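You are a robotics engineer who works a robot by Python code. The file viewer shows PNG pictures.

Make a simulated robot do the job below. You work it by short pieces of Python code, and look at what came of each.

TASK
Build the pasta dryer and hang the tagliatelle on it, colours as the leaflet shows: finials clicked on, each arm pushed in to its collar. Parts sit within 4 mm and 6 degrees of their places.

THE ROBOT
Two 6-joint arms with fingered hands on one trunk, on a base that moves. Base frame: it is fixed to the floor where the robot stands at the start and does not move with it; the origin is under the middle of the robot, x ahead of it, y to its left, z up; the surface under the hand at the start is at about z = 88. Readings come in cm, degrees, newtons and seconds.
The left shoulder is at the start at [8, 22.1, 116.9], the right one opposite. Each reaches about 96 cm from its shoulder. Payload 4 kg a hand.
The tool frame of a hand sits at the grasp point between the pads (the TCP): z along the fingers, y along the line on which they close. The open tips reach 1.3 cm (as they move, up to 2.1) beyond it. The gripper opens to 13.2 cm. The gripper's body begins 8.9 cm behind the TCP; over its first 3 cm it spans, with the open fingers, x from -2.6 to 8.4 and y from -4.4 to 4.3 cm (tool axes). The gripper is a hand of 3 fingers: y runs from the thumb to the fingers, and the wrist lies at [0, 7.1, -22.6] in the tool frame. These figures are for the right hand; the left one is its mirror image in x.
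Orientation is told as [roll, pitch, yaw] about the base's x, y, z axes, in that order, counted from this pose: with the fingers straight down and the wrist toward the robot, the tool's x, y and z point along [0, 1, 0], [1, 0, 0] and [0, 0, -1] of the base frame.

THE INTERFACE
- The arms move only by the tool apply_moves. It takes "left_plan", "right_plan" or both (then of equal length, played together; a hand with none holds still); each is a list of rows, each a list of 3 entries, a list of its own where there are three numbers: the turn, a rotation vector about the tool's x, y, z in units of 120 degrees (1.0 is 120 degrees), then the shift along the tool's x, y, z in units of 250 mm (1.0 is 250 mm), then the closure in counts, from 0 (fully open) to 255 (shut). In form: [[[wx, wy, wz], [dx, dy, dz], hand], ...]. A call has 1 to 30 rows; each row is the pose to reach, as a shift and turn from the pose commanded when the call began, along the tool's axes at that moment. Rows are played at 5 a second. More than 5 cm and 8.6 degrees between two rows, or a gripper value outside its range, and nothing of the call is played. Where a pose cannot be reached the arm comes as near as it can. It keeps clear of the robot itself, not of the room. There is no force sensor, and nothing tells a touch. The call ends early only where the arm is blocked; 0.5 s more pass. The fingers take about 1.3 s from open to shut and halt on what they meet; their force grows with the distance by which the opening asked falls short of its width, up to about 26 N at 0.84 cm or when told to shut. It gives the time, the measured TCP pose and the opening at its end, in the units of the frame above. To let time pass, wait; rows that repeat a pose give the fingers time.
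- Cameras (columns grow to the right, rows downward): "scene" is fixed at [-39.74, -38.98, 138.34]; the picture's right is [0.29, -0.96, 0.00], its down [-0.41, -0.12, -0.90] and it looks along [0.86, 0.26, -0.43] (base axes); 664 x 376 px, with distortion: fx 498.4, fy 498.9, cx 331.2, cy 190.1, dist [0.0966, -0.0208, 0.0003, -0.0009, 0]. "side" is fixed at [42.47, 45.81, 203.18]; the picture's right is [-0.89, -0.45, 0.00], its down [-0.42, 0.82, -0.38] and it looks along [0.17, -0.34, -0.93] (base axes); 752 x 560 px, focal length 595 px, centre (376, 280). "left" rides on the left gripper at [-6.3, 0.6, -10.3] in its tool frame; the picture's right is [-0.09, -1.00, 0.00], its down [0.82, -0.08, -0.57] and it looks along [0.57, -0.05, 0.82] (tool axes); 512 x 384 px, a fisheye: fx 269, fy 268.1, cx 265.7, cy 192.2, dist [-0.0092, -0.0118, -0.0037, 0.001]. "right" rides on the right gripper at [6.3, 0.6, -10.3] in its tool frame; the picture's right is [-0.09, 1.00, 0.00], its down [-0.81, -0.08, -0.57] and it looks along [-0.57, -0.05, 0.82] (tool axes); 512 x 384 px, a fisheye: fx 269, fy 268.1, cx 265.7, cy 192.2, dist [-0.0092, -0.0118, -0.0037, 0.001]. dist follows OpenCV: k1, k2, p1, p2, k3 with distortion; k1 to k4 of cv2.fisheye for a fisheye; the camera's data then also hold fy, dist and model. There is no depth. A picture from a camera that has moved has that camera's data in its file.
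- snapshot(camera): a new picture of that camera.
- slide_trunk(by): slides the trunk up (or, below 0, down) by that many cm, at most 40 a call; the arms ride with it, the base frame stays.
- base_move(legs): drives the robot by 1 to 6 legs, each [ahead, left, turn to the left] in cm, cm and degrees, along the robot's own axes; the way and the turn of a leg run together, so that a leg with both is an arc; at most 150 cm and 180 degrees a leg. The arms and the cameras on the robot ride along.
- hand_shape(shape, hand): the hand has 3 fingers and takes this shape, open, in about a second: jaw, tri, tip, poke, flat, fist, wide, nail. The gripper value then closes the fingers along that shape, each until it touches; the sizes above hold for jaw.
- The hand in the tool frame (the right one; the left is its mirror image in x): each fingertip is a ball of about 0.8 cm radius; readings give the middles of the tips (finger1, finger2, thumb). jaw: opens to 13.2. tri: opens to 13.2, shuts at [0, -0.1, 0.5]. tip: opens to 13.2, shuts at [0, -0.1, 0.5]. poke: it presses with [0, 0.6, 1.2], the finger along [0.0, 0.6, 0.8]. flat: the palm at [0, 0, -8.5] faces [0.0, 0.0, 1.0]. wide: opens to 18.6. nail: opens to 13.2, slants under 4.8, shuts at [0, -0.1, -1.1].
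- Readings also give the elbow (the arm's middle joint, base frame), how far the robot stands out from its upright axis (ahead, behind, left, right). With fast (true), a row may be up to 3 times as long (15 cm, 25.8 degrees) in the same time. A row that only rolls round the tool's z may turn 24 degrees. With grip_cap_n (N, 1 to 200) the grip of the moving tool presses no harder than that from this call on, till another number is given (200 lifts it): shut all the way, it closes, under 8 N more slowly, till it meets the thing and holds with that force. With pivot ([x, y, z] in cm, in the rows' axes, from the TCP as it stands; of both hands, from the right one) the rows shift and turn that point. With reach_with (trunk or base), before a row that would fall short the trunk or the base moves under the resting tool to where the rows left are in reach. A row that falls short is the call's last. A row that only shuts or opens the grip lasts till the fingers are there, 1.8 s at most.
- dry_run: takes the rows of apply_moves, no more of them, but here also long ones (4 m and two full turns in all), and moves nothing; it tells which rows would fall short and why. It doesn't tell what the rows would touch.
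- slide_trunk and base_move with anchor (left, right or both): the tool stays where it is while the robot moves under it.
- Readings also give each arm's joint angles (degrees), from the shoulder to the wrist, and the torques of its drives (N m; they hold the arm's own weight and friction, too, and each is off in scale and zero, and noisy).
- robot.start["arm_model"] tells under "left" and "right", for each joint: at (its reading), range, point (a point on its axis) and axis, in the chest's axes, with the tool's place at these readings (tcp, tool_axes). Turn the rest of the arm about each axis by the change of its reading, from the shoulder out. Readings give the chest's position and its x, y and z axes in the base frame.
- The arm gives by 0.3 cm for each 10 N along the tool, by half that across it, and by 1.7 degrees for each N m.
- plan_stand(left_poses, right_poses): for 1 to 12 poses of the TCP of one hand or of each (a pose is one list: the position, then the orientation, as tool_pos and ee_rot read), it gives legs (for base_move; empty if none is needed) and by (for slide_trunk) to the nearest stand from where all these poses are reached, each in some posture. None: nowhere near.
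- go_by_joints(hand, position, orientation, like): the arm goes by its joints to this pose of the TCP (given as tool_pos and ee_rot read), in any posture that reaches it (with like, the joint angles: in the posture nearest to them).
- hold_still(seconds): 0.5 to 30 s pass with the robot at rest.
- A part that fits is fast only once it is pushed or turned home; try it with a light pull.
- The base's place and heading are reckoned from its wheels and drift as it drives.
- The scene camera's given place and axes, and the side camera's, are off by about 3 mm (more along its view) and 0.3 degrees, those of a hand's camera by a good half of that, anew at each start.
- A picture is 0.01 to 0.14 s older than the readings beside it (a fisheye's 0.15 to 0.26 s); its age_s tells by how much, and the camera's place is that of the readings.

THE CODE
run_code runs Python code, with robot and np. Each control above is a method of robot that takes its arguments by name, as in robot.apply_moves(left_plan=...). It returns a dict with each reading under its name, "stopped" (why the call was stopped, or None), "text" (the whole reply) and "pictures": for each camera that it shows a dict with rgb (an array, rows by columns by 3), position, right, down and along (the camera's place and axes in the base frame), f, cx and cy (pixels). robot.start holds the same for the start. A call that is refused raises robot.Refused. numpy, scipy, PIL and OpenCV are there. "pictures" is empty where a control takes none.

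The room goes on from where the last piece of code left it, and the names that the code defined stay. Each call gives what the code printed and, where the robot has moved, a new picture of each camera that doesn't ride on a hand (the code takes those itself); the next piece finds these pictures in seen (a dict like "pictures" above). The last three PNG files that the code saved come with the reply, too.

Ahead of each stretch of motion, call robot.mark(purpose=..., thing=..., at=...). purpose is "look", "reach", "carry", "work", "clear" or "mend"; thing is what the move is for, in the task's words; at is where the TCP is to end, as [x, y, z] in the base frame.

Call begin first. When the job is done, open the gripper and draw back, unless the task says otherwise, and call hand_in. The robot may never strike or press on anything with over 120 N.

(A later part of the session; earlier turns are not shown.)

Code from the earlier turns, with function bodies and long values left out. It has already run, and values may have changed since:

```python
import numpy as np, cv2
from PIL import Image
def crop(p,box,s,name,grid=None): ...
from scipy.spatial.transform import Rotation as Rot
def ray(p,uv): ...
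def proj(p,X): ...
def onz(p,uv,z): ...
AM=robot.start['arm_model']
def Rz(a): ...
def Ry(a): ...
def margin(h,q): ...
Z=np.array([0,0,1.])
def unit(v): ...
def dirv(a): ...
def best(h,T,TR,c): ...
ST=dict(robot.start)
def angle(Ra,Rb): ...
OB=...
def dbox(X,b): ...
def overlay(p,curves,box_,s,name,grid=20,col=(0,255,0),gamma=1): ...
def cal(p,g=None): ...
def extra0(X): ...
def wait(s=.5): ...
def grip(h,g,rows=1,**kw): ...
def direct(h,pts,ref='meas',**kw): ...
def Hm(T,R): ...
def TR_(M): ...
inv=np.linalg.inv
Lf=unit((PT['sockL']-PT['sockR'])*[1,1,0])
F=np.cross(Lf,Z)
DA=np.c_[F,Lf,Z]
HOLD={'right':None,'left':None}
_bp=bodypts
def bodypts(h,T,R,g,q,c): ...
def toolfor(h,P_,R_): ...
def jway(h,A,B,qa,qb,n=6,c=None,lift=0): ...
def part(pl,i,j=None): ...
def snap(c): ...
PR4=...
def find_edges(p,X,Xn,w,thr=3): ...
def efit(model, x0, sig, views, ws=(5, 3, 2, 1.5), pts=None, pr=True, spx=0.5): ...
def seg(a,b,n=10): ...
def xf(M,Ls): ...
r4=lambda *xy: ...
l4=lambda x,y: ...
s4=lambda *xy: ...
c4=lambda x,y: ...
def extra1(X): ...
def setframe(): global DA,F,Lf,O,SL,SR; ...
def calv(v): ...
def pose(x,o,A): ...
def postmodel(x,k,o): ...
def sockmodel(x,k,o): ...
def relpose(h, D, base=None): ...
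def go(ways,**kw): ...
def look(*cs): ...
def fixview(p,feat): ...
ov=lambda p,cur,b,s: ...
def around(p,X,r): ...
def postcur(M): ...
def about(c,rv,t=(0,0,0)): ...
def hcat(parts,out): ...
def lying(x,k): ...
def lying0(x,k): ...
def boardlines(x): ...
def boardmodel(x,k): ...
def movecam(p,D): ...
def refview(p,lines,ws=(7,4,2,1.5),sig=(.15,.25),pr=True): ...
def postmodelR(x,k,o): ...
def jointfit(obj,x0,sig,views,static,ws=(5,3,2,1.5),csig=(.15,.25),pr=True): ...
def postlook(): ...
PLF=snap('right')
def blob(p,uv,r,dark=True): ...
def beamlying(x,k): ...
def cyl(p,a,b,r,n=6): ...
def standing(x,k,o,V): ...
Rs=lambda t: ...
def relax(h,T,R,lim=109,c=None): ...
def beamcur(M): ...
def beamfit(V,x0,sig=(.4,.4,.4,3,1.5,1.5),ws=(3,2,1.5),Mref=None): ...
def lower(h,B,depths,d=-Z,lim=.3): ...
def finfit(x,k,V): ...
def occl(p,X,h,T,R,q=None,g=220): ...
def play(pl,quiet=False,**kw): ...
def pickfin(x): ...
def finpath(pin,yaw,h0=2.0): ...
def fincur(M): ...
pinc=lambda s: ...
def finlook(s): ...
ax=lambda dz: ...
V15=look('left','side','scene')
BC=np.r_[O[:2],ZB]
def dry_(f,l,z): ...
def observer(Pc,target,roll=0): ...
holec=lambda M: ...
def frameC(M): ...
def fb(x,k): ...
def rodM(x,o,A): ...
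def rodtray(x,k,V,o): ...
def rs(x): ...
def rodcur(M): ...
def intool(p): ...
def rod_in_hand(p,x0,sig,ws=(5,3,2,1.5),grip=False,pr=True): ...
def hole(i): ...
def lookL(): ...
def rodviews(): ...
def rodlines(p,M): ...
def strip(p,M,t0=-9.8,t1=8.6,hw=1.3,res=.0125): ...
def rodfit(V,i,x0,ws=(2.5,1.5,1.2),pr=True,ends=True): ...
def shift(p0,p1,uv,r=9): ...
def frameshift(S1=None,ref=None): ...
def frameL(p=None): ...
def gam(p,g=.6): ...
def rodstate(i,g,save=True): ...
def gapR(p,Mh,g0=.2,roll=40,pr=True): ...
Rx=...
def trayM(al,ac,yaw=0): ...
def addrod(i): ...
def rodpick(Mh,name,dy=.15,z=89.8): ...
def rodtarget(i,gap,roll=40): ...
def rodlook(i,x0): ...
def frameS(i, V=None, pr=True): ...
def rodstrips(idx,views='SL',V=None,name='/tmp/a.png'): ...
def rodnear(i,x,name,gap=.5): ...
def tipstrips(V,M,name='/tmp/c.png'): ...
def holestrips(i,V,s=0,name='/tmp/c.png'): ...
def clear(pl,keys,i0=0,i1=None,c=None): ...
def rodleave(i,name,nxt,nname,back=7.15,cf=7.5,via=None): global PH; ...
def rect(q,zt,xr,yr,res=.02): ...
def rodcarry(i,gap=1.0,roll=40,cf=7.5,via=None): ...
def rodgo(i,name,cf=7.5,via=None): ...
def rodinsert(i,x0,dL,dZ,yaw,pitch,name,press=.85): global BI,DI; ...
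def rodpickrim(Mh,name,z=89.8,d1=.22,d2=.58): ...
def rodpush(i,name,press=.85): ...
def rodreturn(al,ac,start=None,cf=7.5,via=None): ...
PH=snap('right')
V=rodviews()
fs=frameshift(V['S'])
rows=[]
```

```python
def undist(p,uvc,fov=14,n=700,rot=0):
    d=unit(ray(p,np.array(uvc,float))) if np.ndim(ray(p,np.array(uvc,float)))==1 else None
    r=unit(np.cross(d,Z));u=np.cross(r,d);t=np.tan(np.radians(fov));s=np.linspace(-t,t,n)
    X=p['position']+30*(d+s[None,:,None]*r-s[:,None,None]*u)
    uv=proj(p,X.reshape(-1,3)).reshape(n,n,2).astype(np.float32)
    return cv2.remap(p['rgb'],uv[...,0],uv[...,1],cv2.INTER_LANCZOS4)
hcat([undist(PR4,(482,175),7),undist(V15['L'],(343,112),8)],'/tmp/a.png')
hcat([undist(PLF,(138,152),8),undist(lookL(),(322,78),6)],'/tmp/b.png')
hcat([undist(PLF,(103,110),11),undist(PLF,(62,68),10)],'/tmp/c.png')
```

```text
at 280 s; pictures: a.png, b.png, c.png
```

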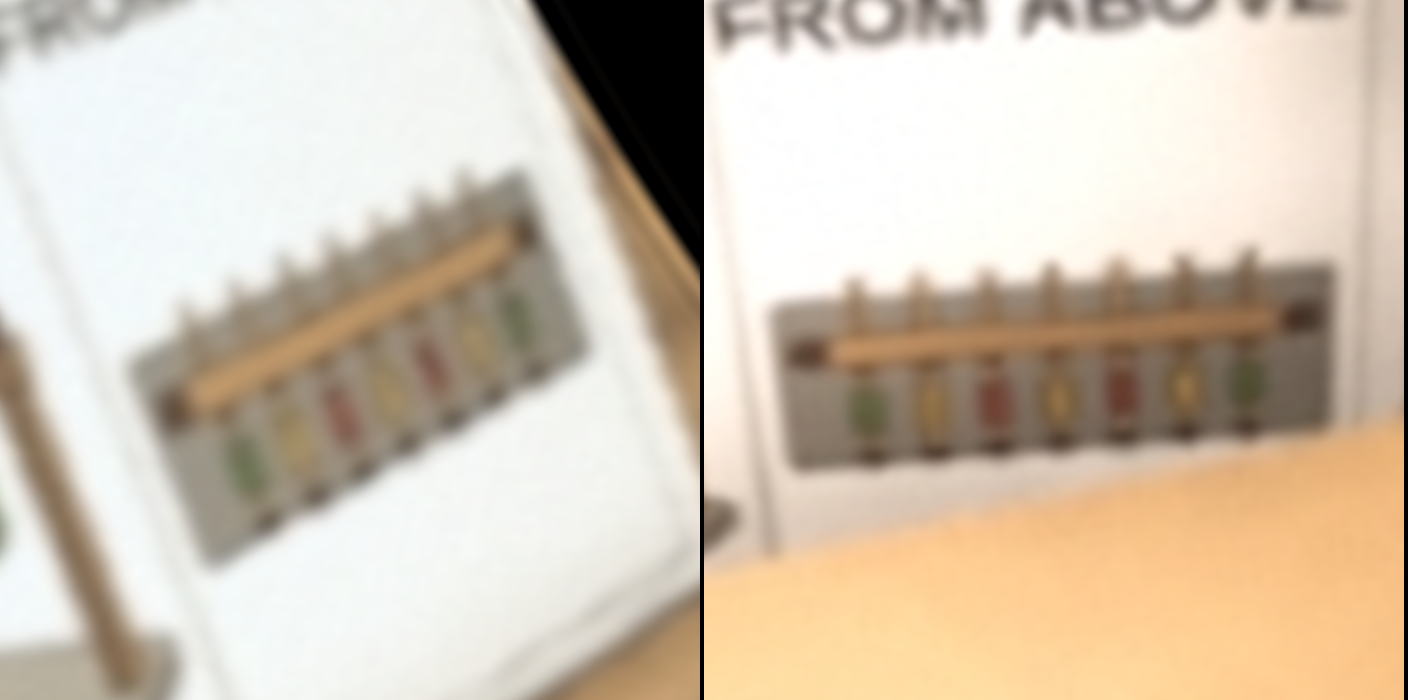

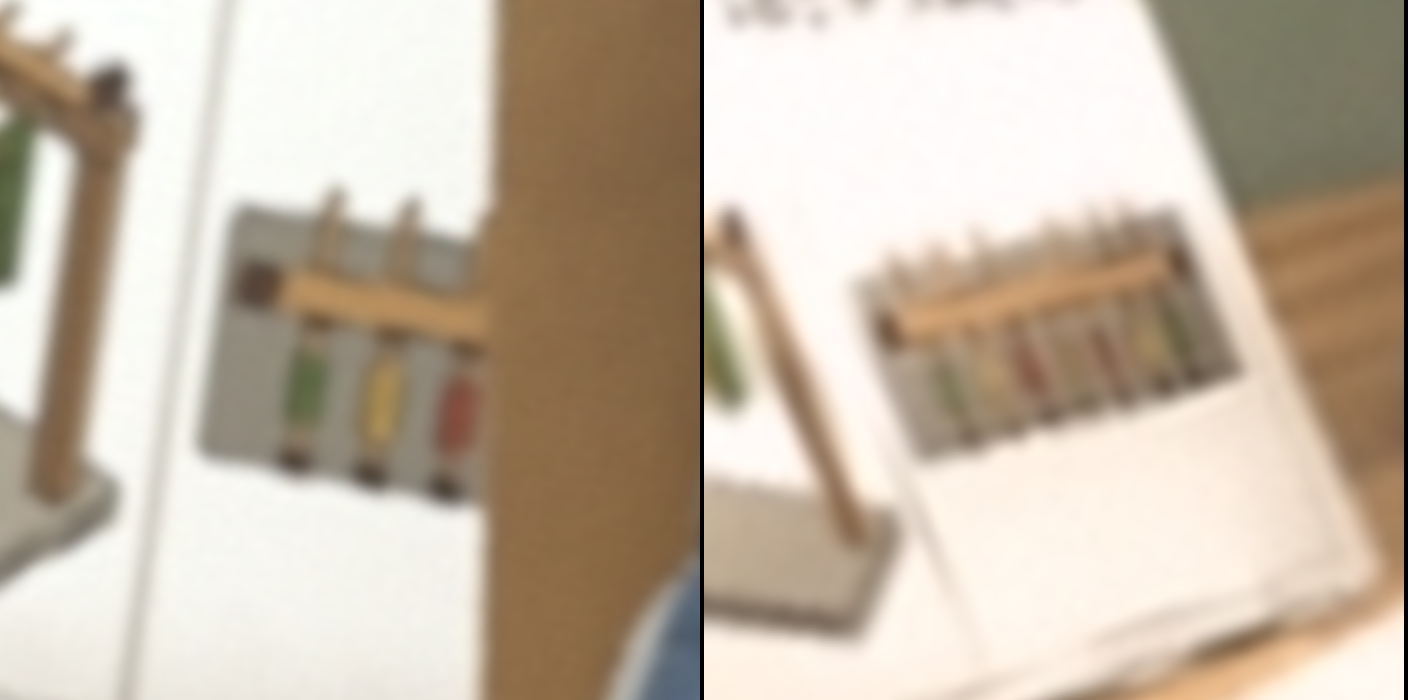

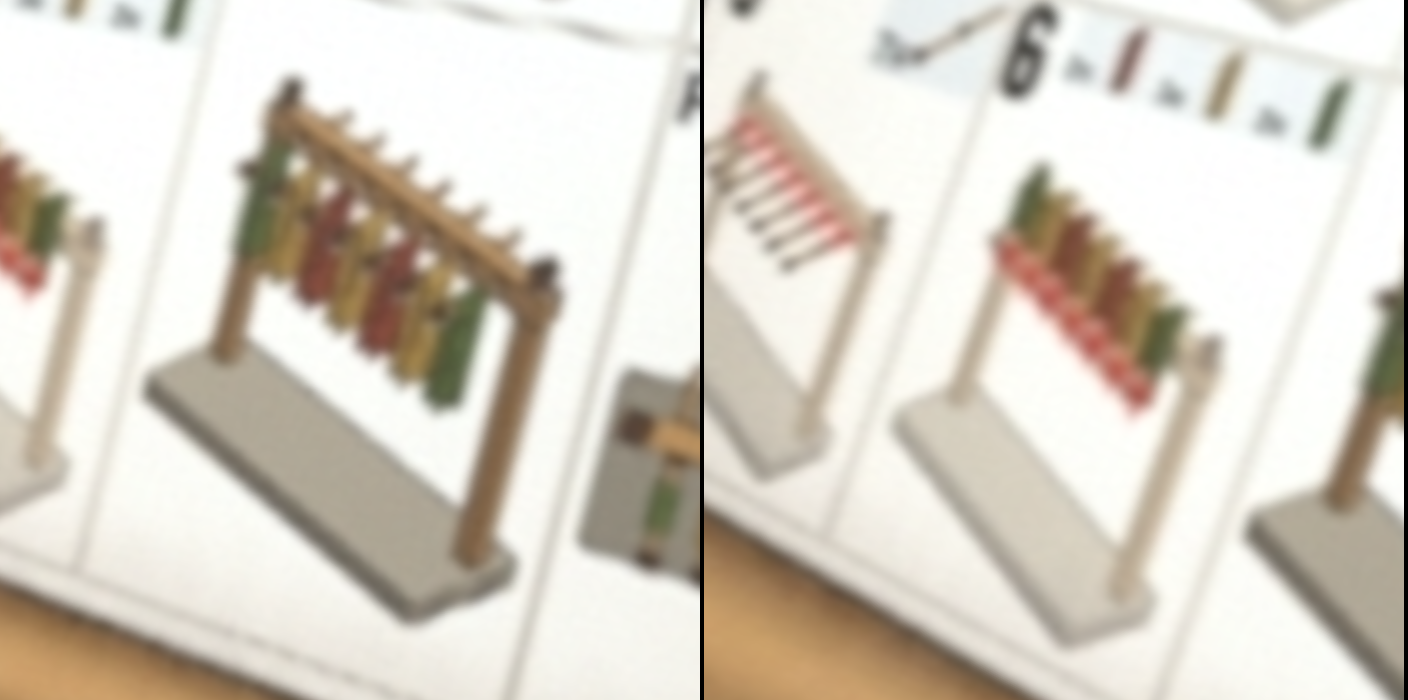

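```python
print(AM['left']['range'],AM['right']['range'])
pf=dirv(-6);pw=dirv(84)
HK={'G1':((78.6,33.4),(67.75,34.6)),'Y1':((79.3,39.7),(68.4,40.8)),'R1':((79.9,46.1),(69.2,47.2)),'Y2':((80.55,52.5),(69.6,53.6)),'Y3':((96.1,38.0),(85.2,39.2)),'R2':((96.8,44.4),(86.0,45.5)),'G2':((97.4,50.7),(86.6,51.9))}
S=cal(snap('side'))
def hankcur(M,L=10.9,W=3.8,TH=1.9):
    out=[]
    th=np.radians(np.linspace(0,180,9));r=TH/2
    prof=np.r_[[[r,-L]],np.c_[r*np.cos(th),-r+r*np.sin(th)],[[-r,-L]]]
    for s in(-1,1): out.append(np.c_[np.full(len(prof),s*W/2),prof])
    for s in(-1,1): out.append(np.array([[-W/2,s*r,-L],[W/2,s*r,-L]]))
    out.append(np.array([[-W/2,0,0],[W/2,0,0]]))
    return [c@M[:3,:3].T+M[:3,3] for c in out]
def hankM(xy,yaw=-6,z=89.35): return Hm(np.r_[xy,z],np.c_[dirv(yaw+90),Z,dirv(yaw)])
overlay(S,sum([hankcur(hankM(v[0])) for v in HK.values()],[]),(85,325,315,515),6,'/tmp/a.png')
C=cal(snap('scene'));overlay(C,[],(115,105,245,170),10,'/tmp/b.png')
```

```text
[[-107.0, 107.0], [-66.0, 124.0], [0.0, 0.0], [2.0, 147.0], [-164.0, 164.0], [-115.0, 115.0], [-172.0, 172.0]] [[-107.0, 107.0], [-66.0, 124.0], [0.0, 0.0], [2.0, 147.0], [-164.0, 164.0], [-115.0, 115.0], [-172.0, 172.0]]
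at 280 s; pictures: a.png, b.png
```

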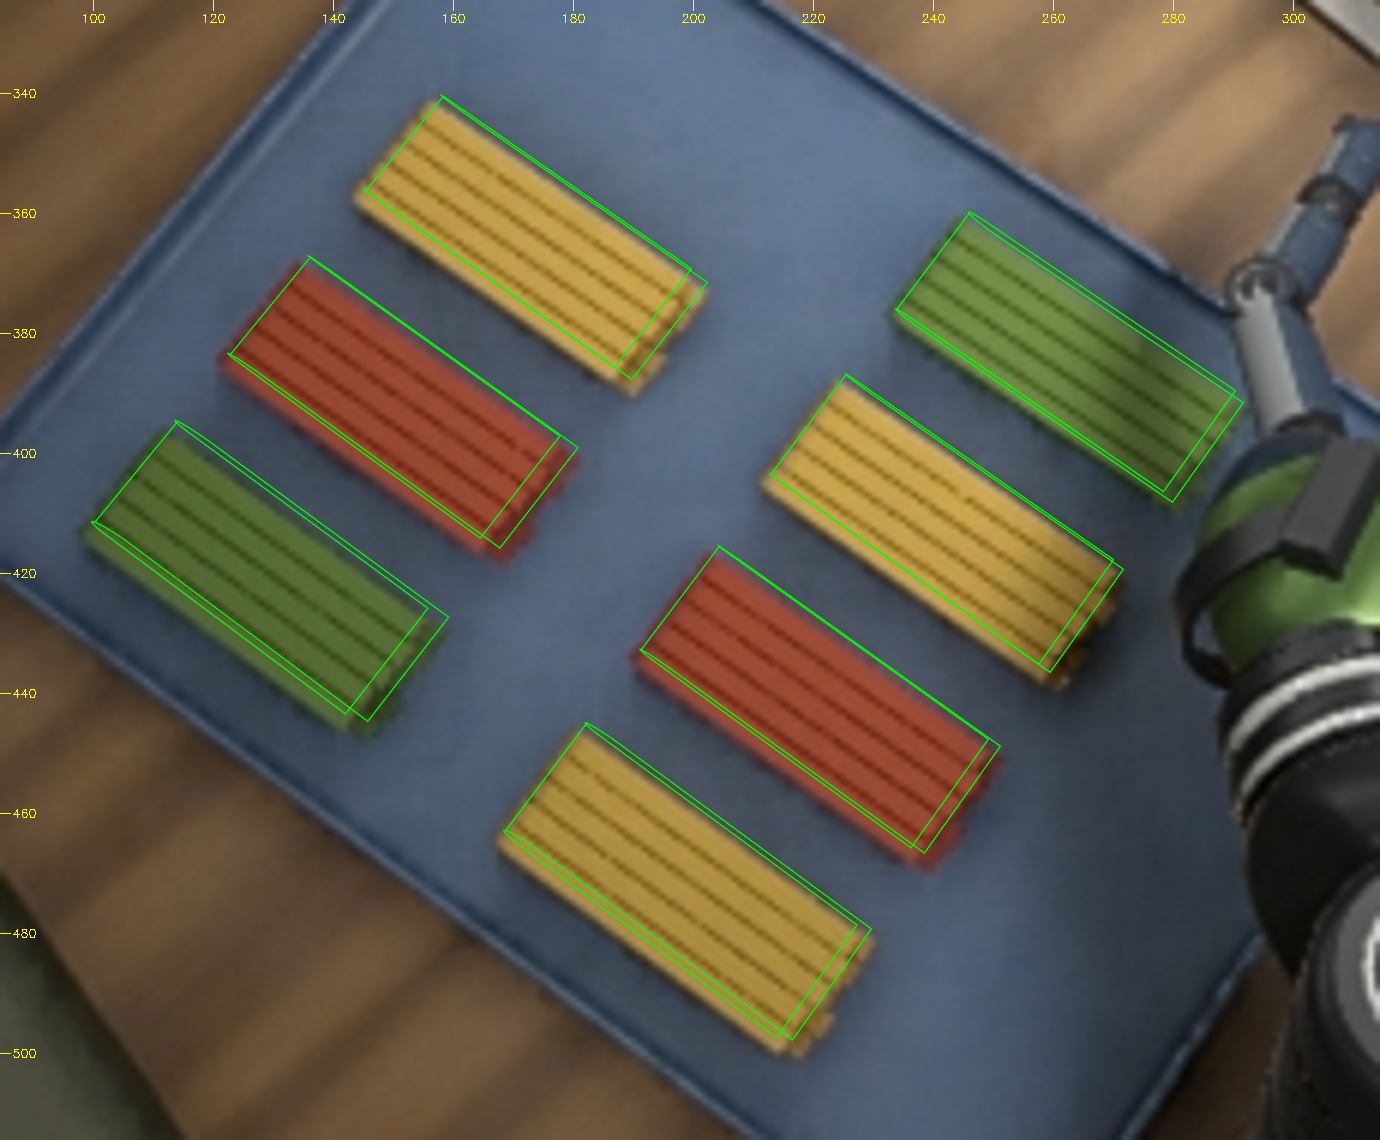

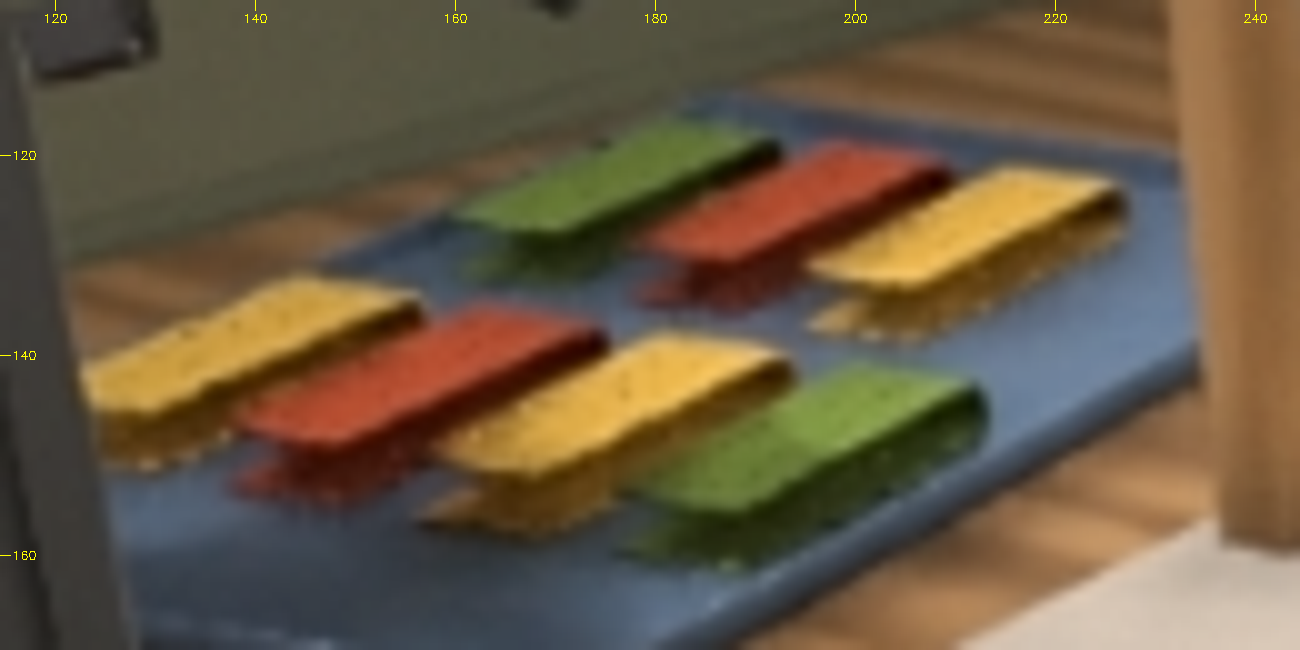

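```python
print(np.ndim(V) if not isinstance(V,dict) else 'V is dict')
UU=dirv(-20.8);VV=dirv(69.2)
def chestat(u,v,hd,z): return (u*UU+v*VV+Z*z,Rz(hd))
HL_,HW,HT=11.0,3.95,1.85
HM={}
for k,v in HK.items():
    def model(x,key):
        M=hankM(np.array(v[0])+x[0]*pf+x[1]*pw,-6+x[2],89.32);P=lambda w,n,a:M[:3,:3]@[w,n,a]+M[:3,3];W=x[3]/2
        o=[np.linspace(P(s*W,HT/2,-1.5),P(s*W,HT/2,-9.5),10) for s in(-1,1)]
        if key=='S':
            vv=unit(P(0,0,-HT/2)-S['position']);n=unit(np.cross(M[:3,0],vv));n*=np.sign(n@M[:3,2]);c=P(0,0,-HT/2)+n*HT/2
            o.append(np.linspace(c-1.5*M[:3,0],c+1.5*M[:3,0],6))
        return o
    x=efit(model,[0,.25,0,3.95],[.4,.4,1,.2],{'S':S},ws=(3,2,1.5),pr=False);HM[k]=hankM(np.array(v[0])+x[0]*pf+x[1]*pw,-6+x[2],89.32);print(k,x.round(2),HM[k][:2,3].round(2))
HOLDL=Hm(np.array([7.0,0,.45]),np.array([[0,0,1.],[-1,0,0],[0,-1,0]]))   # hank frame (w,n,a) in the left tool
def holdR(t,d=1.15):
    c,s=np.cos(np.radians(t)),np.sin(np.radians(t));z=np.array([s,0,-c]);y=np.array([0,-1.,0]);R=np.c_[np.cross(y,z),y,z]
    return inv(Hm(np.array([0,0,-d])-.45*z,R))
print(np.linalg.det(HOLDL[:3,:3]),holdR(15))
def hung(i,up=0,phi=0,psi=0):
    # hank frame over arm i; 'up' along its own length, phi pitched (top toward the robot), psi rolled (top to the right)
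    c=hole(i)-4.22*F-.2*Z;R=DA@Rx(psi)@Ry(-phi)
    return Hm(c+R@[0,0,.49+.25+up],R)
def mg(h,M,c):
    q=best(h,*TR_(M),c)
    if q is None: return -50,None
    m=margin(h,q);return min(m,(q[3]-15)),q
res=[]
for u in(0,2,4):
  for v in(14,18,22,26,30):
    for hd in(-15,-25,-35,-45):
      for z in(136,140,144,148):
        c=chestat(u,v,hd,z)
        a=min(mg('left',HM[k]@inv(HOLDL),c)[0] for k in HM);a2=min(mg('left',Hm(6*Z,np.eye(3))@HM[k]@inv(HOLDL),c)[0] for k in HM)
        b=[min(mg('right',hung(i,up)@inv(holdR(t)),c)[0] for i in(0,3,6) for up in(0,12)) for t in(15,25,35)]
        res.append((min(a,a2,b[1]),u,v,hd,z,round(a),round(a2),np.round(b).tolist()))
res.sort(key=lambda r:-r[0])
for r in res[:25]: print(r)
```

```text
V is dict
Traceback (most recent call last):
  File "code156", line 14, in <module>
    x=efit(model,[0,.25,0,3.95],[.4,.4,1,.2],{'S':S},ws=(3,2,1.5),pr=False);HM[k]=hankM(np.array(v[0])+x[0]*pf+x[1]*pw,-6+x[2],89.32);print(k,x.round(2),HM[k][:2,3].round(2))
  File "code34", line 27, in efit
    Ls=model(x,k)
  File "code156", line 8, in model
    M=hankM(np.array(v[0])+x[0]*pf+x[1]*pw,-6+x[2],89.32);P=lambda w,n,a:M[:3,:3]@[w,n,a]+M[:3,3];W=x[3]/2
            ~~~~~~~~~~~~~~^~~~~~~~
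ValueError: operands could not be broadcast together with shapes (2,) (3,)
at 280 s; pictures: none, as the robot has not moved
```

```python
HM={}
for k,v in HK.items():
    mk=lambda x:hankM(np.array(v[0])+x[0]*pf[:2]+x[1]*pw[:2],-6+x[2],89.32)
    def model(x,key):
        M=mk(x);P=lambda w,n,a:M[:3,:3]@[w,n,a]+M[:3,3];W=x[3]/2
        o=[np.linspace(P(s*W,HT/2,-1.5),P(s*W,HT/2,-9.5),10) for s in(-1,1)]
        vv=unit(P(0,0,-HT/2)-S['position']);n=unit(np.cross(M[:3,0],vv));n*=np.sign(n@M[:3,2]);c=P(0,0,-HT/2)+n*HT/2
        o.append(np.linspace(c-1.5*M[:3,0],c+1.5*M[:3,0],6))
        return o
    x=efit(model,[0,.25,0,3.95],[.4,.4,1,.2],{'S':S},ws=(3,2,1.5),pr=False);HM[k]=mk(x);print(k,x.round(2),HM[k][:2,3].round(2))
HOLDL=Hm(np.array([7.0,0,.45]),np.array([[0,0,1.],[-1,0,0],[0,-1,0]]))   # hank frame (w,n,a) in the left tool
def holdR(t,d=1.15):
    c,s=np.cos(np.radians(t)),np.sin(np.radians(t));z=np.array([s,0,-c]);y=np.array([0,-1.,0]);R=np.c_[np.cross(y,z),y,z]
    return inv(Hm(np.array([0,0,-d])-.45*z,R))
print(np.linalg.det(HOLDL[:3,:3]),holdR(15))
def hung(i,up=0,phi=0,psi=0):
    # hank frame over arm i; 'up' along its own length, phi pitched (top toward the robot), psi rolled (top to the right)
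    c=hole(i)-4.22*F-.2*Z;R=DA@Rx(psi)@Ry(-phi)
    return Hm(c+R@[0,0,.49+.25+up],R)
def mg(h,M,c):
    q=best(h,*TR_(M),c)
    if q is None: return -50,None
    m=margin(h,q);return min(m,(q[3]-15)),q
res=[]
for u in(0,2,4):
  for v in(14,18,22,26,30):
    for hd in(-15,-25,-35,-45):
      for z in(136,140,144,148):
        c=chestat(u,v,hd,z)
        a=min(mg('left',HM[k]@inv(HOLDL),c)[0] for k in HM);a2=min(mg('left',Hm(6*Z,np.eye(3))@HM[k]@inv(HOLDL),c)[0] for k in HM)
        b=[min(mg('right',hung(i,up)@inv(holdR(t)),c)[0] for i in(0,3,6) for up in(0,12)) for t in(15,25,35)]
        res.append((round(min(a,a2,b[1])),u,v,hd,z,round(a),round(a2),np.round(b).tolist()))
res.sort(key=lambda r:-r[0])
for r in res[:25]: print(r)
```

```text
G1 [0.23 0.27 0.25 3.91] [78.86 33.65]
Y1 [-0.01  0.35  0.21  3.98] [79.32 40.05]
R1 [0.14 0.32 0.22 3.95] [80.07 46.41]
Y2 [-0.03  0.3   0.3   4.  ] [80.56 52.8 ]
Y3 [0.11 0.39 0.25 3.97] [96.25 38.38]
R2 [0.17 0.35 0.15 3.96] [97.   44.73]
G2 [0.24 0.44 0.2  3.91] [97.68 51.12]
1.0 [[ 0.97  0.    0.26  0.3 ]
 [-0.   -1.   -0.   -0.  ]
 [ 0.26 -0.   -0.97 -0.66]
 [ 0.    0.    0.    1.  ]]
(0, 4, 18, -45, 148, 11, 16, [-5.0, -0.0, 6.0])
(-1, 0, 26, -45, 148, 16, 9, [-6.0, -1.0, 5.0])
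(-1, 2, 22, -45, 148, 18, 12, [-6.0, -1.0, 5.0])
(-1, 4, 14, -45, 144, 4, 14, [-5.0, -1.0, 4.0])
(-2, 0, 22, -45, 144, 15, 7, [-6.0, -2.0, 3.0])
(-2, 2, 14, -45, 140, 10, 9, [-6.0, -2.0, 3.0])
(-2, 2, 18, -45, 144, 17, 11, [-6.0, -2.0, 4.0])
(-3, 0, 14, -45, 136, 10, 5, [-6.0, -3.0, 2.0])
(-3, 0, 18, -45, 140, 13, 6, [-6.0, -3.0, 2.0])
(-3, 0, 30, -45, 148, 12, 5, [-8.0, -3.0, 3.0])
(-3, 2, 26, -45, 148, 16, 8, [-8.0, -3.0, 3.0])
(-3, 4, 22, -45, 148, 20, 12, [-7.0, -3.0, 4.0])
(-4, 0, 26, -45, 144, 11, 4, [-8.0, -4.0, 2.0])
(-4, 2, 18, -45, 140, 13, 6, [-8.0, -4.0, 1.0])
(-4, 2, 22, -35, 148, 4, 10, [-9.0, -4.0, 2.0])
(-4, 2, 22, -45, 144, 15, 7, [-8.0, -4.0, 2.0])
(-4, 4, 14, -45, 140, 17, 9, [-8.0, -4.0, 1.0])
(-4, 4, 18, -45, 144, 18, 11, [-8.0, -4.0, 2.0])
(-5, 0, 18, -45, 136, 8, 2, [-8.0, -5.0, -0.0])
(-5, 0, 22, -45, 140, 10, 3, [-8.0, -5.0, 1.0])
(-5, 0, 26, -35, 148, 7, 7, [-10.0, -5.0, 1.0])
(-5, 2, 14, -45, 136, 12, 5, [-8.0, -5.0, -0.0])
(-5, 2, 18, -35, 144, 2, 9, [-9.0, -5.0, 0.0])
(-5, 2, 30, -45, 148, 12, 5, [-10.0, -5.0, 1.0])
(-5, 4, 22, -45, 144, 15, 7, [-10.0, -5.0, 0.0])
at 280 s; pictures: none, as the robot has not moved
```

```python
q=intool(PH)
def onx(uv,x):
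    d=ray(q,np.array(uv,float));return q['position']+d*(x-q['position'][0])/d[0]
print('thumb tip',onx((229,172),0),'joint',onx((201,197),0),'knuckle',onx((132,227),1.0))
print('f1 tip',onx((296,146),1.2),'joint',onx((340,141),2.1),'knuckle',onx((403,180),2.3))
S=cal(snap('side'))
for zb in (30,36,42):
    P=[onz(S,np.array(uv,float),zb) for uv in [(545,352),(527,358),(510,380),(490,430),(486,455),(570,357),(620,376),(650,395),(640,525),(600,541)]]
    print(zb,[(round(float(np.hypot(*p[:2])),1),round(float(np.degrees(np.arctan2(p[1],p[0])))),round(float(p@UU),1)) for p in P])
def holdR(t,d=1.15,s_=1):
    c,s=np.cos(np.radians(t)),np.sin(np.radians(t));z=np.array([s,0,-c]);y=np.array([0,-1.*s_,0]);R=np.c_[np.cross(y,z),y,z]
    return inv(Hm(np.array([0,0,-d])-.45*z,R))
for st in [(4,18,-45,148),(2,22,-45,148),(4,22,-45,150),(4,22,-35,148),(2,18,-35,144),(4,26,-30,150),(4,26,-20,146)]:
    c=chestat(*st);print(st,'pick',[round(mg('left',HM[k]@inv(HOLDL),c)[0]) for k in HM])
    for s_ in(1,-1):
        for t in(15,25,35):
            print('   ',s_,t,'final',[round(mg('right',hung(i,0,0,5*s_)@inv(holdR(t,s_=s_)),c)[0]) for i in(0,3,6)],'mid',[round(mg('right',hung(i,5,12,10*s_)@inv(holdR(t,s_=s_)),c)[0]) for i in(0,3,6)],'entry',[round(mg('right',hung(i,12,20,15*s_)@inv(holdR(t,s_=s_)),c)[0]) for i in(0,3,6)],mg('right',hung(3,0,0,5*s_)@inv(holdR(t,s_=s_)),c)[1].round())
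```

```text
thumb tip [ 0.   -1.77  0.53] joint [ 0.   -2.77 -1.38] knuckle [ 1.   -4.5  -4.31]
f1 tip [1.2  1.44 0.29] joint [ 2.1   2.98 -1.38] knuckle [ 2.3   4.12 -4.56]
30 [(26.8, -45, 24.5), (27.4, -33, 26.8), (25.8, -14, 25.7), (26.4, 21, 19.6), (28.2, 36, 15.6), (24.0, -61, 18.5), (22.5, -98, 4.8), (24.5, -122, -4.6), (25.4, 146, -24.8), (26.2, 119, -20.2)]
36 [(25.9, -40, 24.4), (26.9, -28, 26.7), (26.0, -10, 25.6), (27.5, 23, 19.7), (29.3, 37, 15.8), (22.6, -55, 18.6), (20.0, -95, 5.5), (21.6, -120, -3.6), (24.3, 141, -23.1), (26.1, 115, -18.6)]
42 [(25.2, -35, 24.4), (26.6, -23, 26.6), (26.4, -6, 25.5), (28.5, 25, 19.9), (30.5, 37, 16.1), (21.5, -49, 18.8), (17.5, -90, 6.1), (18.6, -119, -2.6), (23.4, 136, -21.4), (26.1, 110, -17.1)]
(4, 18, -45, 148) pick [24, 29, 35, 35, 36, 28, 11]
    1 15 final [26, 16, 7] mid [30, 20, 11] entry [28, 19, 12] [-45.  34.   0.  95.  41. -99. 116.]
    1 25 final [32, 22, 13] mid [37, 27, 18] entry [28, 20, 20] [-47.  28.   0. 103.  37. -93. 111.]
    1 35 final [39, 30, 20] mid [38, 28, 26] entry [26, 17, 16] [-48.  22.   0. 109.  34. -85. 105.]
    -1 15 final [-4, -5, 0] mid [-4, -2, 4] entry [-5, -1, 5] [ -63.   43.    0.   79.  -55. -120.  -86.]
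    -1 25 final [-2, 0, 5] mid [0, 4, 10] entry [0, 5, 12] [ -64.   37.    0.   87.  -58. -115.  -81.]
    -1 35 final [3, 6, 12] mid [5, 11, 18] entry [6, 12, 20] [ -66.   31.    0.   93.  -61. -109.  -75.]
(2, 22, -45, 148) pick [20, 25, 31, 36, 34, 30, 18]
    1 15 final [24, 14, 5] mid [27, 18, 9] entry [26, 18, 10] [ -41.   35.    0.   94.   43. -101.  112.]
    1 25 final [29, 20, 11] mid [35, 25, 17] entry [27, 21, 18] [-41.  29.   0. 102.  41. -95. 107.]
    1 35 final [37, 27, 18] mid [37, 29, 25] entry [24, 18, 21] [-42.  23.   0. 108.  38. -88. 101.]
    -1 15 final [-4, -3, 3] mid [-3, 0, 7] entry [-3, 2, 8] [ -58.   42.    0.   81.  -55. -118.  -89.]
    -1 25 final [0, 2, 9] mid [2, 7, 14] entry [3, 8, 15] [ -60.   36.    0.   89.  -57. -113.  -84.]
    -1 35 final [4, 8, 16] mid [8, 14, 22] entry [9, 15, 23] [ -61.   30.    0.   96.  -59. -107.  -78.]
(4, 22, -45, 150) pick [22, 28, 34, 39, 35, 32, 21]
    1 15 final [25, 14, 5] mid [28, 19, 10] entry [28, 19, 11] [ -41.   31.    0.   97.   43. -101.  112.]
    1 25 final [31, 21, 12] mid [36, 27, 17] entry [25, 18, 18] [-42.  25.   0. 105.  40. -94. 107.]
    1 35 final [39, 29, 19] mid [35, 27, 26] entry [22, 15, 18] [-43.  19.   0. 110.  38. -86. 101.]
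    -1 15 final [-5, -3, 3] mid [-4, 0, 7] entry [-4, 1, 8] [ -59.   38.    0.   84.  -55. -118.  -88.]
    -1 25 final [-1, 2, 9] mid [1, 6, 14] entry [1, 7, 15] [ -61.   32.    0.   92.  -57. -113.  -83.]
    -1 35 final [4, 8, 16] mid [7, 13, 22] entry [8, 15, 21] [ -63.   26.    0.   98.  -59. -107.  -77.]
(4, 22, -35, 148) pick [17, 23, 29, 34, 32, 30, 21]
    1 15 final [20, 10, 1] mid [24, 15, 6] entry [21, 15, 7] [ -33.   27.    0.  107.   43. -105.  118.]
    1 25 final [27, 17, 8] mid [30, 22, 14] entry [17, 10, 13] [-34.  22.   0. 114.  39. -98. 112.]
    1 35 final [34, 25, 16] mid [27, 18, 19] entry [15, 8, 10] [-35.  16.   0. 119.  36. -90. 105.]
    -1 15 final [-11, -9, -2] mid [-9, -4, 2] entry [-8, -3, 4] [ -52.   35.    0.   93.  -59. -124.  -93.]
    -1 25 final [-7, -3, 4] mid [-3, 2, 9] entry [-2, 4, 11] [ -54.   29.    0.  100.  -60. -118.  -87.]
    -1 35 final [-2, 3, 11] mid [3, 9, 18] entry [4, 11, 14] [ -56.   24.    0.  106.  -62. -112.  -80.]
(2, 18, -35, 144) pick [16, 21, 27, 32, 30, 22, 2]
    1 15 final [21, 11, 2] mid [24, 15, 7] entry [23, 14, 8] [ -36.   35.    0.  101.   41. -104.  121.]
    1 25 final [26, 16, 8] mid [31, 22, 14] entry [24, 15, 15] [-37.  30.   0. 109.  37. -99. 116.]
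    1 35 final [33, 24, 15] mid [33, 22, 20] entry [21, 11, 11] [-39.  24.   0. 115.  33. -91. 110.]
    -1 15 final [-10, -10, -5] mid [-8, -6, 0] entry [-8, -3, 2] [ -54.   44.    0.   85.  -59. -125.  -92.]
    -1 25 final [-7, -5, 1] mid [-3, 1, 6] entry [-2, 3, 9] [ -56.   38.    0.   92.  -62. -120.  -87.]
    -1 35 final [-2, 1, 7] mid [2, 7, 14] entry [4, 10, 17] [ -58.   33.    0.   99.  -64. -114.  -81.]
(4, 26, -30, 150) pick [15, 21, 27, 32, 28, 26, 20]
    1 15 final [18, 8, -1] mid [23, 13, 4] entry [15, 11, 5] [ -23.   22.    0.  112.   46. -107.  115.]
    1 25 final [25, 15, 6] mid [24, 18, 11] entry [11, 6, 12] [ -24.   16.    0.  119.   42. -100.  109.]
    1 35 final [30, 23, 13] mid [21, 14, 17] entry [9, 4, 9] [-25.   9.   0. 124.  40. -91. 102.]
    -1 15 final [-12, -8, 0] mid [-9, -4, 5] entry [-8, -2, 6] [ -44.   28.    0.  102.  -59. -123.  -96.]
    -1 25 final [-7, -2, 7] mid [-4, 3, 12] entry [-2, 5, 11] [ -46.   22.    0.  108.  -60. -117.  -89.]
    -1 35 final [-2, 5, 15] mid [3, 10, 17] entry [4, 12, 8] [ -48.   17.    0.  113.  -61. -110.  -82.]
(4, 26, -20, 146) pick [10, 15, 20, 25, 24, 23, 17]
    1 15 final [11, 2, -7] mid [15, 6, -2] entry [7, 3, 1] [ -13.   21.    0.  122.   48. -113.  122.]
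    1 25 final [18, 8, -1] mid [15, 8, 5] entry [3, -2, 5] [ -14.   15.    0.  129.   44. -107.  115.]
    1 35 final [21, 13, 7] mid [12, 5, 8] entry [1, -5, 1] [-15.   9.   0. 134.  40. -98. 108.]
    -1 15 final [-18, -13, -6] mid [-14, -8, 0] entry [-11, -4, 2] [ -36.   27.    0.  112.  -65. -128. -105.]
    -1 25 final [-13, -7, 1] mid [-8, -1, 7] entry [-5, 2, 3] [ -38.   22.    0.  118.  -65. -122.  -98.]
    -1 35 final [-7, -1, 9] mid [-2, 6, 7] entry [2, 9, 0] [ -41.   16.    0.  123.  -66. -116.  -89.]
at 280 s; pictures: none, as the robot has not moved
```

```python
STAND=(2,21.5,-45,148);cN=chestat(*STAND);TT=20;HOLDR=holdR(TT)
def handpts(h,T,R,w):
    s=1 if h=='right' else -1;y=w/2+.8
    y1=y+1.05*(1-.5*w/13.2);y2=(y*.45+3.75)
    pts=[(1.2,y,.5,.8),(-1.2,y,.5,.8),(0,-y,.5,.8)]
    for zz,yy,r in((-1.4,y1,1.0),(-4.4,y2,1.1)): pts+=[(1.2,yy+.25,zz,r),(-1.2,yy+.25,zz,r),(0,-yy,zz,r-.1)]
    pts+=[(x,yy,zz,1.) for x in(-1.8,1.8,4.5,7.4) for yy in(-3.4,0,3.3) for zz in(-9.9,-13)]
    for zz,yy,r in((-2.9,(y1+y2)/2,.95),(-7,(y2+3.6)/2,1.1)): pts+=[(1.2,yy+.25,zz,r),(-1.2,yy+.25,zz,r),(0,-yy,zz,r)]
    pts+=[(0,1.5,-16,4.2),(0,4,-19,4.8),(0,7.1,-22.6,5.5)]
    p=np.array(pts);p[:,0]*=s
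    return T+p[:,:3]@R.T,p[:,3]
addrod(6)
def hoM(f,l,z,psi,phi,gam_): return Hm(np.r_[BC[:2],0]+f*F+l*Lf+z*Z,DA@Rz(gam_)@Rx(psi)@Ry(-phi))
qp=[best('left',*TR_(HM[k]@inv(HOLDL)),cN) for k in HM];qe=[best('right',*TR_(hung(i,12,18,12)@inv(HOLDR)),cN) for i in range(7)]
print(np.round(qp));print(np.round(qe))
res=[]
for f in(-15,-18,-22):
  for l in(8,14,20):
    for z in(118,123,128):
      for psi in(20,35,50):
        for phi in(0,15,30):
          for g_ in(-15,0,15):
            M=hoM(f,l,z,psi,phi,g_);a,ql=mg('left',M@inv(HOLDL),cN);b,qr=mg('right',M@inv(HOLDR),cN)
            if min(a,b)<12: continue
            X,r=_bp('left',*TR_(M@inv(HOLDL)),160,ql,cN);d=min((dbox(X,OB[k])-r).min() for k in('postL','finL','beam','rod0','rod1','rod2','rod3'))
            if d<3: continue
            dl=np.mean([np.abs(ql-q_).max() for q_ in qp]);dr=np.mean([np.abs(qr-q_).max() for q_ in qe])
            al=angle(HM['Y1'][:3,:3],M[:3,:3]);ar=angle(hung(3,12,18,12)[:3,:3],M[:3,:3])
            res.append((round(al+ar),f,l,z,psi,phi,g_,round(a),round(b),round(d,1),round(dl),round(dr),round(al),round(ar),ql.round().tolist(),qr.round().tolist()))
res.sort(key=lambda r:r[0]+.3*(r[10]+r[11]))
for r in res[:16]: print(r)
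```

```text
[[  42.    4.    0.   95.  -40.  -95.  -98.]
 [  51.    5.    0.   94.  -39.  -89. -104.]
 [  59.    8.    0.   90.  -38.  -84. -110.]
 [  67.   11.    0.   85.  -36.  -78. -116.]
 [  48.   35.    0.   50.  -40.  -80.  -93.]
 [  54.   38.    0.   43.  -40.  -74.  -96.]
 [  59.   45.    0.   31.  -41.  -66.  -96.]]
[[ -56.   30.    0.  115.   31.  -88.  118.]
 [ -50.   29.    0.  118.   36.  -91.  117.]
 [ -44.   28.    0.  120.   41.  -94.  115.]
 [ -38.   27.    0.  121.   46.  -96.  113.]
 [ -32.   27.    0.  122.   51.  -99.  111.]
 [ -25.   27.    0.  121.   56. -101.  108.]
 [ -19.   28.    0.  119.   60. -104.  106.]]
(143, -22, 14, 118, 20, 30, 15, 13, 19, np.float64(5.6), 259, 34, 125, 18, [94.0, -29.0, 0.0, 131.0, 95.0, -101.0, 157.0], [-60.0, -1.0, 0.0, 128.0, 44.0, -64.0, 98.0])
at 280 s; pictures: none, as the robot has not moved
```

```python
SYM=Hm(np.zeros(3),Rz(180))
HOLDL1=HOLDL.copy();HOLDL2=Hm(np.zeros(3),Rz(180))@HOLDL1
rng=np.random.default_rng(0)
def hosearch(cN,HLd,sym,N=6000,top=6):
    qp=[best('left',*TR_(HM[k]@inv(HLd)),cN) for k in HM];Rp=TR_(HM['Y1']@inv(HLd))[1]
    if any(q_ is None for q_ in qp): print('unreachable');return
    print(' picks',[round(margin('left',q_)) for q_ in qp],np.round(qp[1]))
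    qe=[best('right',*TR_(hung(i,12,18,12)@inv(HOLDR)),cN) for i in range(7)];Re=TR_(hung(3,12,18,12)@inv(HOLDR))[1]
    res=[];HR=HOLDR@(SYM if sym else np.eye(4))
    for R in Rot.random(N,random_state=1).as_matrix():
        M=Hm(np.zeros(3),R);al=angle(Rp,(M@inv(HLd))[:3,:3]);ar=angle(Re,(M@inv(HR))[:3,:3])
        if max(al,ar)>125: continue
        for f,l,z in[(-16,14,120),(-16,24,118),(-22,16,112),(-20,26,110),(-14,20,128),(-20,6,120)]:
            M=Hm(np.r_[BC[:2],0]+f*F+l*Lf+z*Z,R);a,ql=mg('left',M@inv(HLd),cN)
            if a<10: continue
            b,qr=mg('right',M@inv(HR),cN)
            if b<10: continue
            dl=np.mean([np.abs(ql-q_).max() for q_ in qp]);dr=np.mean([np.abs(qr-q_).max() for q_ in qe])
            if dl>150 or dr>150: continue
            d=99
            for h,H_,q_ in(('left',HLd,ql),('right',HR,qr)):
                X,r=_bp(h,*TR_(M@inv(H_)),160,q_,cN);d=min(d,min((dbox(X,OB[k])-r).min() for k in('postL','finL','beam','rod0','rod1','rod2','rod3','table')))
            if d<3: continue
            res.append((round(al),round(ar),(f,l,z),round(a),round(b),round(float(d),1),round(dl),round(dr),'a',(DA.T@R[:,2]).round(2).tolist(),'n',(DA.T@R[:,1]).round(2).tolist(),ql.round().tolist(),qr.round().tolist()))
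    res.sort(key=lambda r:max(r[0],r[1])+.5*min(r[0],r[1]))
    for r in res[:top]: print('  ',r)
for nm,HLd in(('L1',HOLDL1),('L2',HOLDL2)):
    for sym in(0,1):
        print(nm,sym);hosearch(cN,HLd,sym,N=4000,top=4)
```

```text
L1 0
 picks [20, 26, 31, 37, 35, 41, 29] [  51.    5.    0.   94.  -39.  -89. -104.]
   (103, 33, (-16, 14, 120), 10, 13, 3.3, 112, 23, 'a', [0.25, -0.19, 0.95], 'n', [-0.15, 0.96, 0.23], [84.0, -27.0, 0.0, 136.0, 73.0, -97.0, -162.0], [-54.0, 32.0, 0.0, 101.0, 51.0, -102.0, 127.0])
   (112, 18, (-14, 20, 128), 11, 26, 8.0, 123, 24, 'a', [-0.06, -0.35, 0.94], 'n', [-0.14, 0.93, 0.33], [87.0, -8.0, 0.0, 136.0, 84.0, -100.0, -161.0], [-60.0, 34.0, 0.0, 109.0, 43.0, -89.0, 125.0])
   (115, 17, (-14, 20, 128), 10, 32, 8.1, 123, 24, 'a', [-0.11, -0.41, 0.9], 'n', [-0.06, 0.91, 0.41], [84.0, -3.0, 0.0, 135.0, 84.0, -104.0, -162.0], [-61.0, 31.0, 0.0, 112.0, 41.0, -83.0, 128.0])
   (116, 23, (-14, 20, 128), 16, 12, 6.0, 128, 28, 'a', [0.06, -0.08, 1.0], 'n', [-0.07, 0.99, 0.08], [85.0, -12.0, 0.0, 130.0, 88.0, -99.0, -153.0], [-64.0, 43.0, 0.0, 99.0, 33.0, -103.0, 131.0])
L1 1
 picks [20, 26, 31, 37, 35, 41, 29] [  51.    5.    0.   94.  -39.  -89. -104.]
   (113, 103, (-14, 20, 128), 11, 11, 3.8, 114, 78, 'a', [0.91, -0.42, -0.0], 'n', [-0.4, -0.85, -0.35], [-18.0, -30.0, 0.0, 126.0, -153.0, -97.0, -116.0], [-50.0, 57.0, 0.0, 42.0, 90.0, -95.0, 161.0])
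L2 0
unreachable
L2 1
unreachable
at 280 s; pictures: none, as the robot has not moved
```

```python
from scipy.optimize import minimize,differential_evolution
OBK=('postL','finL','beam','rod0','rod1','rod2','rod3','rod4','rod5','rod6','postR','finR','table')
def hoeval(x,cN,qp,qe,full=False):
    M=hoM(*x);a,ql=mg('left',M@inv(HOLDL),cN);b,qr=mg('right',M@inv(HOLDR),cN)
    if ql is None or qr is None: return 1e3
    d=99
    for h,H_,q_ in(('left',HOLDL,ql),('right',HOLDR,qr)):
        X,r=_bp(h,*TR_(M@inv(H_)),160,q_,cN);d=min(d,min((dbox(X,OB[k])-r).min() for k in OBK))
    dl=np.mean([np.abs(ql-q_).max() for q_ in qp]);dr=np.mean([np.abs(qr-q_).max() for q_ in qe])
    al=angle(HM['Y1'][:3,:3],M[:3,:3]);ar=angle(hung(3,12,18,12)[:3,:3],M[:3,:3])
    sl=np.linalg.norm(M[:3,3]-HM['R1'][:3,3]);sr=np.linalg.norm(M[:3,3]-hung(3,12)[:3,3])
    J=8*max(0,20-min(a,b))+30*max(0,5-d)+.5*al+.4*ar+.3*dl+.2*dr+.6*sl+.5*sr
    if full: return dict(J=round(J),x=np.round(x).tolist(),a=round(a),b=round(b),d=round(float(d),1),dl=round(dl),dr=round(dr),al=round(al),ar=round(ar),sl=round(sl),sr=round(sr),ql=ql.round().tolist(),qr=qr.round().tolist())
    return J
for st in [(2,21.5,-45,148),(2,22,-38,148),(3,24,-35,149)]:
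    c=chestat(*st);qp=[best('left',*TR_(HM[k]@inv(HOLDL)),c) for k in HM];qe=[best('right',*TR_(hung(i,12,18,12)@inv(HOLDR)),c) for i in range(7)]
    r=differential_evolution(hoeval,[(-30,15),(-15,40),(100,140),(-10,90),(-50,50),(-60,60)],args=(c,qp,qe),maxiter=22,popsize=10,seed=0,polish=False)
    print(st,hoeval(r.x,c,qp,qe,True))
```

```text
(2, 21.5, -45, 148) {'J': 153, 'x': [-21.0, -9.0, 103.0, 39.0, 4.0, 4.0], 'a': 19, 'b': 20, 'd': 6.3, 'dl': 73, 'dr': 38, 'al': 105, 'ar': 31, 'sl': 63, 'sr': 32, 'ql': [1.0, -39.0, 0.0, 128.0, 16.0, -26.0, -138.0], 'qr': [-16.0, -1.0, 0.0, 103.0, 83.0, -95.0, 84.0]}
(2, 22, -38, 148) {'J': 144, 'x': [-0.0, 2.0, 136.0, 25.0, 5.0, -5.0], 'a': 21, 'b': 22, 'd': 5.9, 'dl': 96, 'dr': 23, 'al': 120, 'ar': 17, 'sl': 65, 'sr': 9, 'ql': [32.0, 18.0, 0.0, 126.0, 56.0, -86.0, -140.0], 'qr': [-32.0, 45.0, 0.0, 102.0, 52.0, -93.0, 128.0]}
(3, 24, -35, 149) {'J': 146, 'x': [-22.0, -2.0, 103.0, 30.0, 10.0, 16.0], 'a': 24, 'b': 20, 'd': 6.5, 'dl': 83, 'dr': 39, 'al': 105, 'ar': 26, 'sl': 57, 'sr': 31, 'ql': [-14.0, -42.0, 0.0, 119.0, -53.0, -5.0, -62.0], 'qr': [-14.0, -11.0, 0.0, 114.0, 76.0, -95.0, 76.0]}
at 280 s; pictures: none, as the robot has not moved
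```

```python
for st in [(2,22,-38,148),(2,22,-42,148),(2.5,23,-40,150)]:
    c=chestat(*st);qp=[best('left',*TR_(HM[k]@inv(HOLDL)),c) for k in HM];qe=[best('right',*TR_(hung(i,12,18,12)@inv(HOLDR)),c) for i in range(7)]
    print(st,'pick',[round(mg('left',HM[k]@inv(HOLDL),c)[0]) for k in HM],'hover',[round(mg('left',Hm(6*Z,np.eye(3))@HM[k]@inv(HOLDL),c)[0]) for k in HM])
    print('   final',[round(mg('right',hung(i,0,0,3)@inv(HOLDR),c)[0]) for i in range(7)],'entry',[round(mg('right',hung(i,12,15,12)@inv(HOLDR),c)[0]) for i in range(7)])
    for fr in [(-8,-2),(-16,-12)]:
        r=differential_evolution(hoeval,[fr,(-10,30),(120,140),(0,70),(-30,40),(-40,40)],args=(c,qp,qe),maxiter=18,popsize=9,seed=0,polish=False)
        print('  ',hoeval(r.x,c,qp,qe,True))
```

```text
(2, 22, -38, 148) pick [18, 24, 29, 35, 29, 24, 11] hover [11, 16, 21, 27, 25, 31, 32]
   final [24, 20, 17, 14, 11, 8, 6] entry [23, 20, 17, 15, 12, 10, 8]
   {'J': 142, 'x': [-2.0, 11.0, 133.0, 20.0, 4.0, -1.0], 'a': 20, 'b': 24, 'd': 5.2, 'dl': 106, 'dr': 26, 'al': 117, 'ar': 16, 'sl': 57, 'sr': 12, 'ql': [45.0, 9.0, 0.0, 127.0, 66.0, -86.0, -147.0], 'qr': [-42.0, 43.0, 0.0, 100.0, 46.0, -91.0, 127.0]}
   {'J': 166, 'x': [-12.0, 29.0, 138.0, 8.0, 13.0, 5.0], 'a': 20, 'b': 20, 'd': 16.8, 'dl': 137, 'dr': 38, 'al': 124, 'ar': 9, 'sl': 55, 'sr': 31, 'ql': [79.0, 10.0, 0.0, 126.0, 97.0, -95.0, -150.0], 'qr': [-69.0, 51.0, 0.0, 100.0, 19.0, -95.0, 129.0]}
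(2, 22, -42, 148) pick [19, 25, 30, 36, 33, 28, 16] hover [11, 17, 22, 28, 25, 31, 35]
   final [25, 21, 18, 15, 12, 9, 7] entry [24, 21, 18, 15, 13, 11, 8]
   {'J': 147, 'x': [-4.0, 15.0, 134.0, 20.0, 3.0, -5.0], 'a': 21, 'b': 25, 'd': 5.7, 'dl': 114, 'dr': 26, 'al': 119, 'ar': 16, 'sl': 56, 'sr': 15, 'ql': [58.0, 11.0, 0.0, 126.0, 75.0, -94.0, -148.0], 'qr': [-50.0, 46.0, 0.0, 98.0, 40.0, -90.0, 131.0]}
   {'J': 169, 'x': [-12.0, 27.0, 134.0, 10.0, 9.0, 9.0], 'a': 18, 'b': 21, 'd': 13.1, 'dl': 133, 'dr': 33, 'al': 119, 'ar': 14, 'sl': 52, 'sr': 28, 'ql': [85.0, 2.0, 0.0, 128.0, 93.0, -97.0, -153.0], 'qr': [-67.0, 46.0, 0.0, 100.0, 29.0, -94.0, 126.0]}
(2.5, 23, -40, 150) pick [20, 26, 32, 37, 29, 24, 12] hover [12, 18, 24, 29, 27, 32, 33]
   final [25, 22, 19, 16, 13, 10, 7] entry [25, 22, 19, 16, 14, 11, 9]
   {'J': 144, 'x': [-3.0, 26.0, 127.0, 24.0, -5.0, 16.0], 'a': 20, 'b': 29, 'd': 5.5, 'dl': 104, 'dr': 54, 'al': 97, 'ar': 34, 'sl': 44, 'sr': 26, 'ql': [72.0, 2.0, 0.0, 127.0, 64.0, -92.0, -152.0], 'qr': [-52.0, 51.0, 0.0, 70.0, 59.0, -86.0, 112.0]}
   {'J': 178, 'x': [-13.0, 21.0, 129.0, 10.0, -3.0, 2.0], 'a': 17, 'b': 17, 'd': 7.9, 'dl': 123, 'dr': 30, 'al': 115, 'ar': 22, 'sl': 50, 'sr': 22, 'ql': [74.0, -9.0, 0.0, 129.0, 83.0, -98.0, -155.0], 'qr': [-59.0, 39.0, 0.0, 104.0, 34.0, -98.0, 134.0]}
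at 280 s; pictures: none, as the robot has not moved
```

```python
def drivestands(leg,z,n=8):
    x0,y0,h0=ST['robot x, y, heading'];out=[]
    for t in np.linspace(0,1,n+1):
        th=np.radians(leg[2]*t);a,l=leg[0]*t,leg[1]*t
        d=np.array([a,l]) if abs(th)<1e-6 else np.array([[np.sin(th),-(1-np.cos(th))],[1-np.cos(th),np.sin(th)]])@[a,l]/th
        out.append((np.r_[np.array([x0,y0])+Rz(h0)[:2,:2]@d,z],Rz(h0+leg[2]*t)))
    return out
tgt=(2*UU+22*VV)[:2];x0,y0,h0=ST['robot x, y, heading'];dh=-42-h0;th=np.radians(dh)
LEG=np.r_[np.linalg.solve(np.array([[np.sin(th),-(1-np.cos(th))],[1-np.cos(th),np.sin(th)]])/th,Rz(-h0)[:2,:2]@(tgt-[x0,y0])),dh];print(LEG)
for z,TT_ in[(145,20),(145,25),(148,20)]:
    c=chestat(2,22,-42,z);H_=holdR(TT_)
    print(z,TT_,'pick',[round(mg('left',HM[k]@inv(HOLDL),c)[0]) for k in HM],'hover',[round(mg('left',Hm(5*Z,np.eye(3))@HM[k]@inv(HOLDL),c)[0]) for k in HM],'final',[round(mg('right',hung(i,0,0,3)@inv(H_),c)[0]) for i in range(7)],'entry',[round(mg('right',hung(i,12,15,12)@inv(H_),c)[0]) for i in range(7)],'ho',[round(mg(h,hoM(-4,12,134,20,3,-3)@inv(HH),c)[0]) for h,HH in(('left',HOLDL),('right',H_))])
DS=drivestands(LEG,145)
for up in(5,8,12):
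    M=Hm(up*Z,np.eye(3))@HM['G1']@inv(HOLDL);print('left hover',up,[round(mg('left',M,c)[0]) for c in DS])
for f,l,z,psi,phi in[(-4,10,139,20,3),(-8,0,134,25,5),(-8,-6,130,30,5),(-7,-12,127,35,0),(-7,-12,127,35,-10)]:
    M=hoM(f,l,z,psi,phi,0)@inv(HOLDR);print('right',f,l,z,[round(mg('right',M,c)[0]) for c in DS])
```

```text
[  1.66  22.71 -41.9 ]
145 20 pick [15, 21, 26, 32, 30, 35, 27] hover [9, 15, 20, 25, 23, 28, 34] final [22, 18, 15, 12, 9, 6, 4] entry [21, 18, 15, 13, 10, 8, 6] ho [15, 21]
145 25 pick [15, 21, 26, 32, 30, 35, 27] hover [9, 15, 20, 25, 23, 28, 34] final [24, 21, 18, 15, 12, 9, 7] entry [24, 21, 19, 16, 14, 12, 10] ho [15, 23]
148 20 pick [19, 25, 30, 36, 33, 28, 16] hover [13, 18, 24, 29, 27, 32, 32] final [25, 21, 18, 15, 12, 9, 7] entry [24, 21, 18, 15, 13, 11, 8] ho [17, 23]
left hover 5 [29, 27, 23, 20, 17, 14, 12, 10, 9]
left hover 8 [28, 24, 20, 16, 13, 11, 9, 7, 5]
left hover 12 [23, 19, 15, 12, 9, 6, 4, 2, 1]
right -4 10 139 [20, 20, 20, 20, 19, 19, 18, 17, 16]
right -8 0 134 [18, 18, 19, 18, 18, 18, 17, 16, 15]
right -8 -6 130 [16, 19, 21, 23, 22, 21, 20, 19, 18]
right -7 -12 127 [18, 22, 23, 23, 21, 20, 19, 17, 16]
right -7 -12 127 [20, 19, 18, 17, 16, 15, 13, 12, 10]
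at 280 s; pictures: none, as the robot has not moved
```

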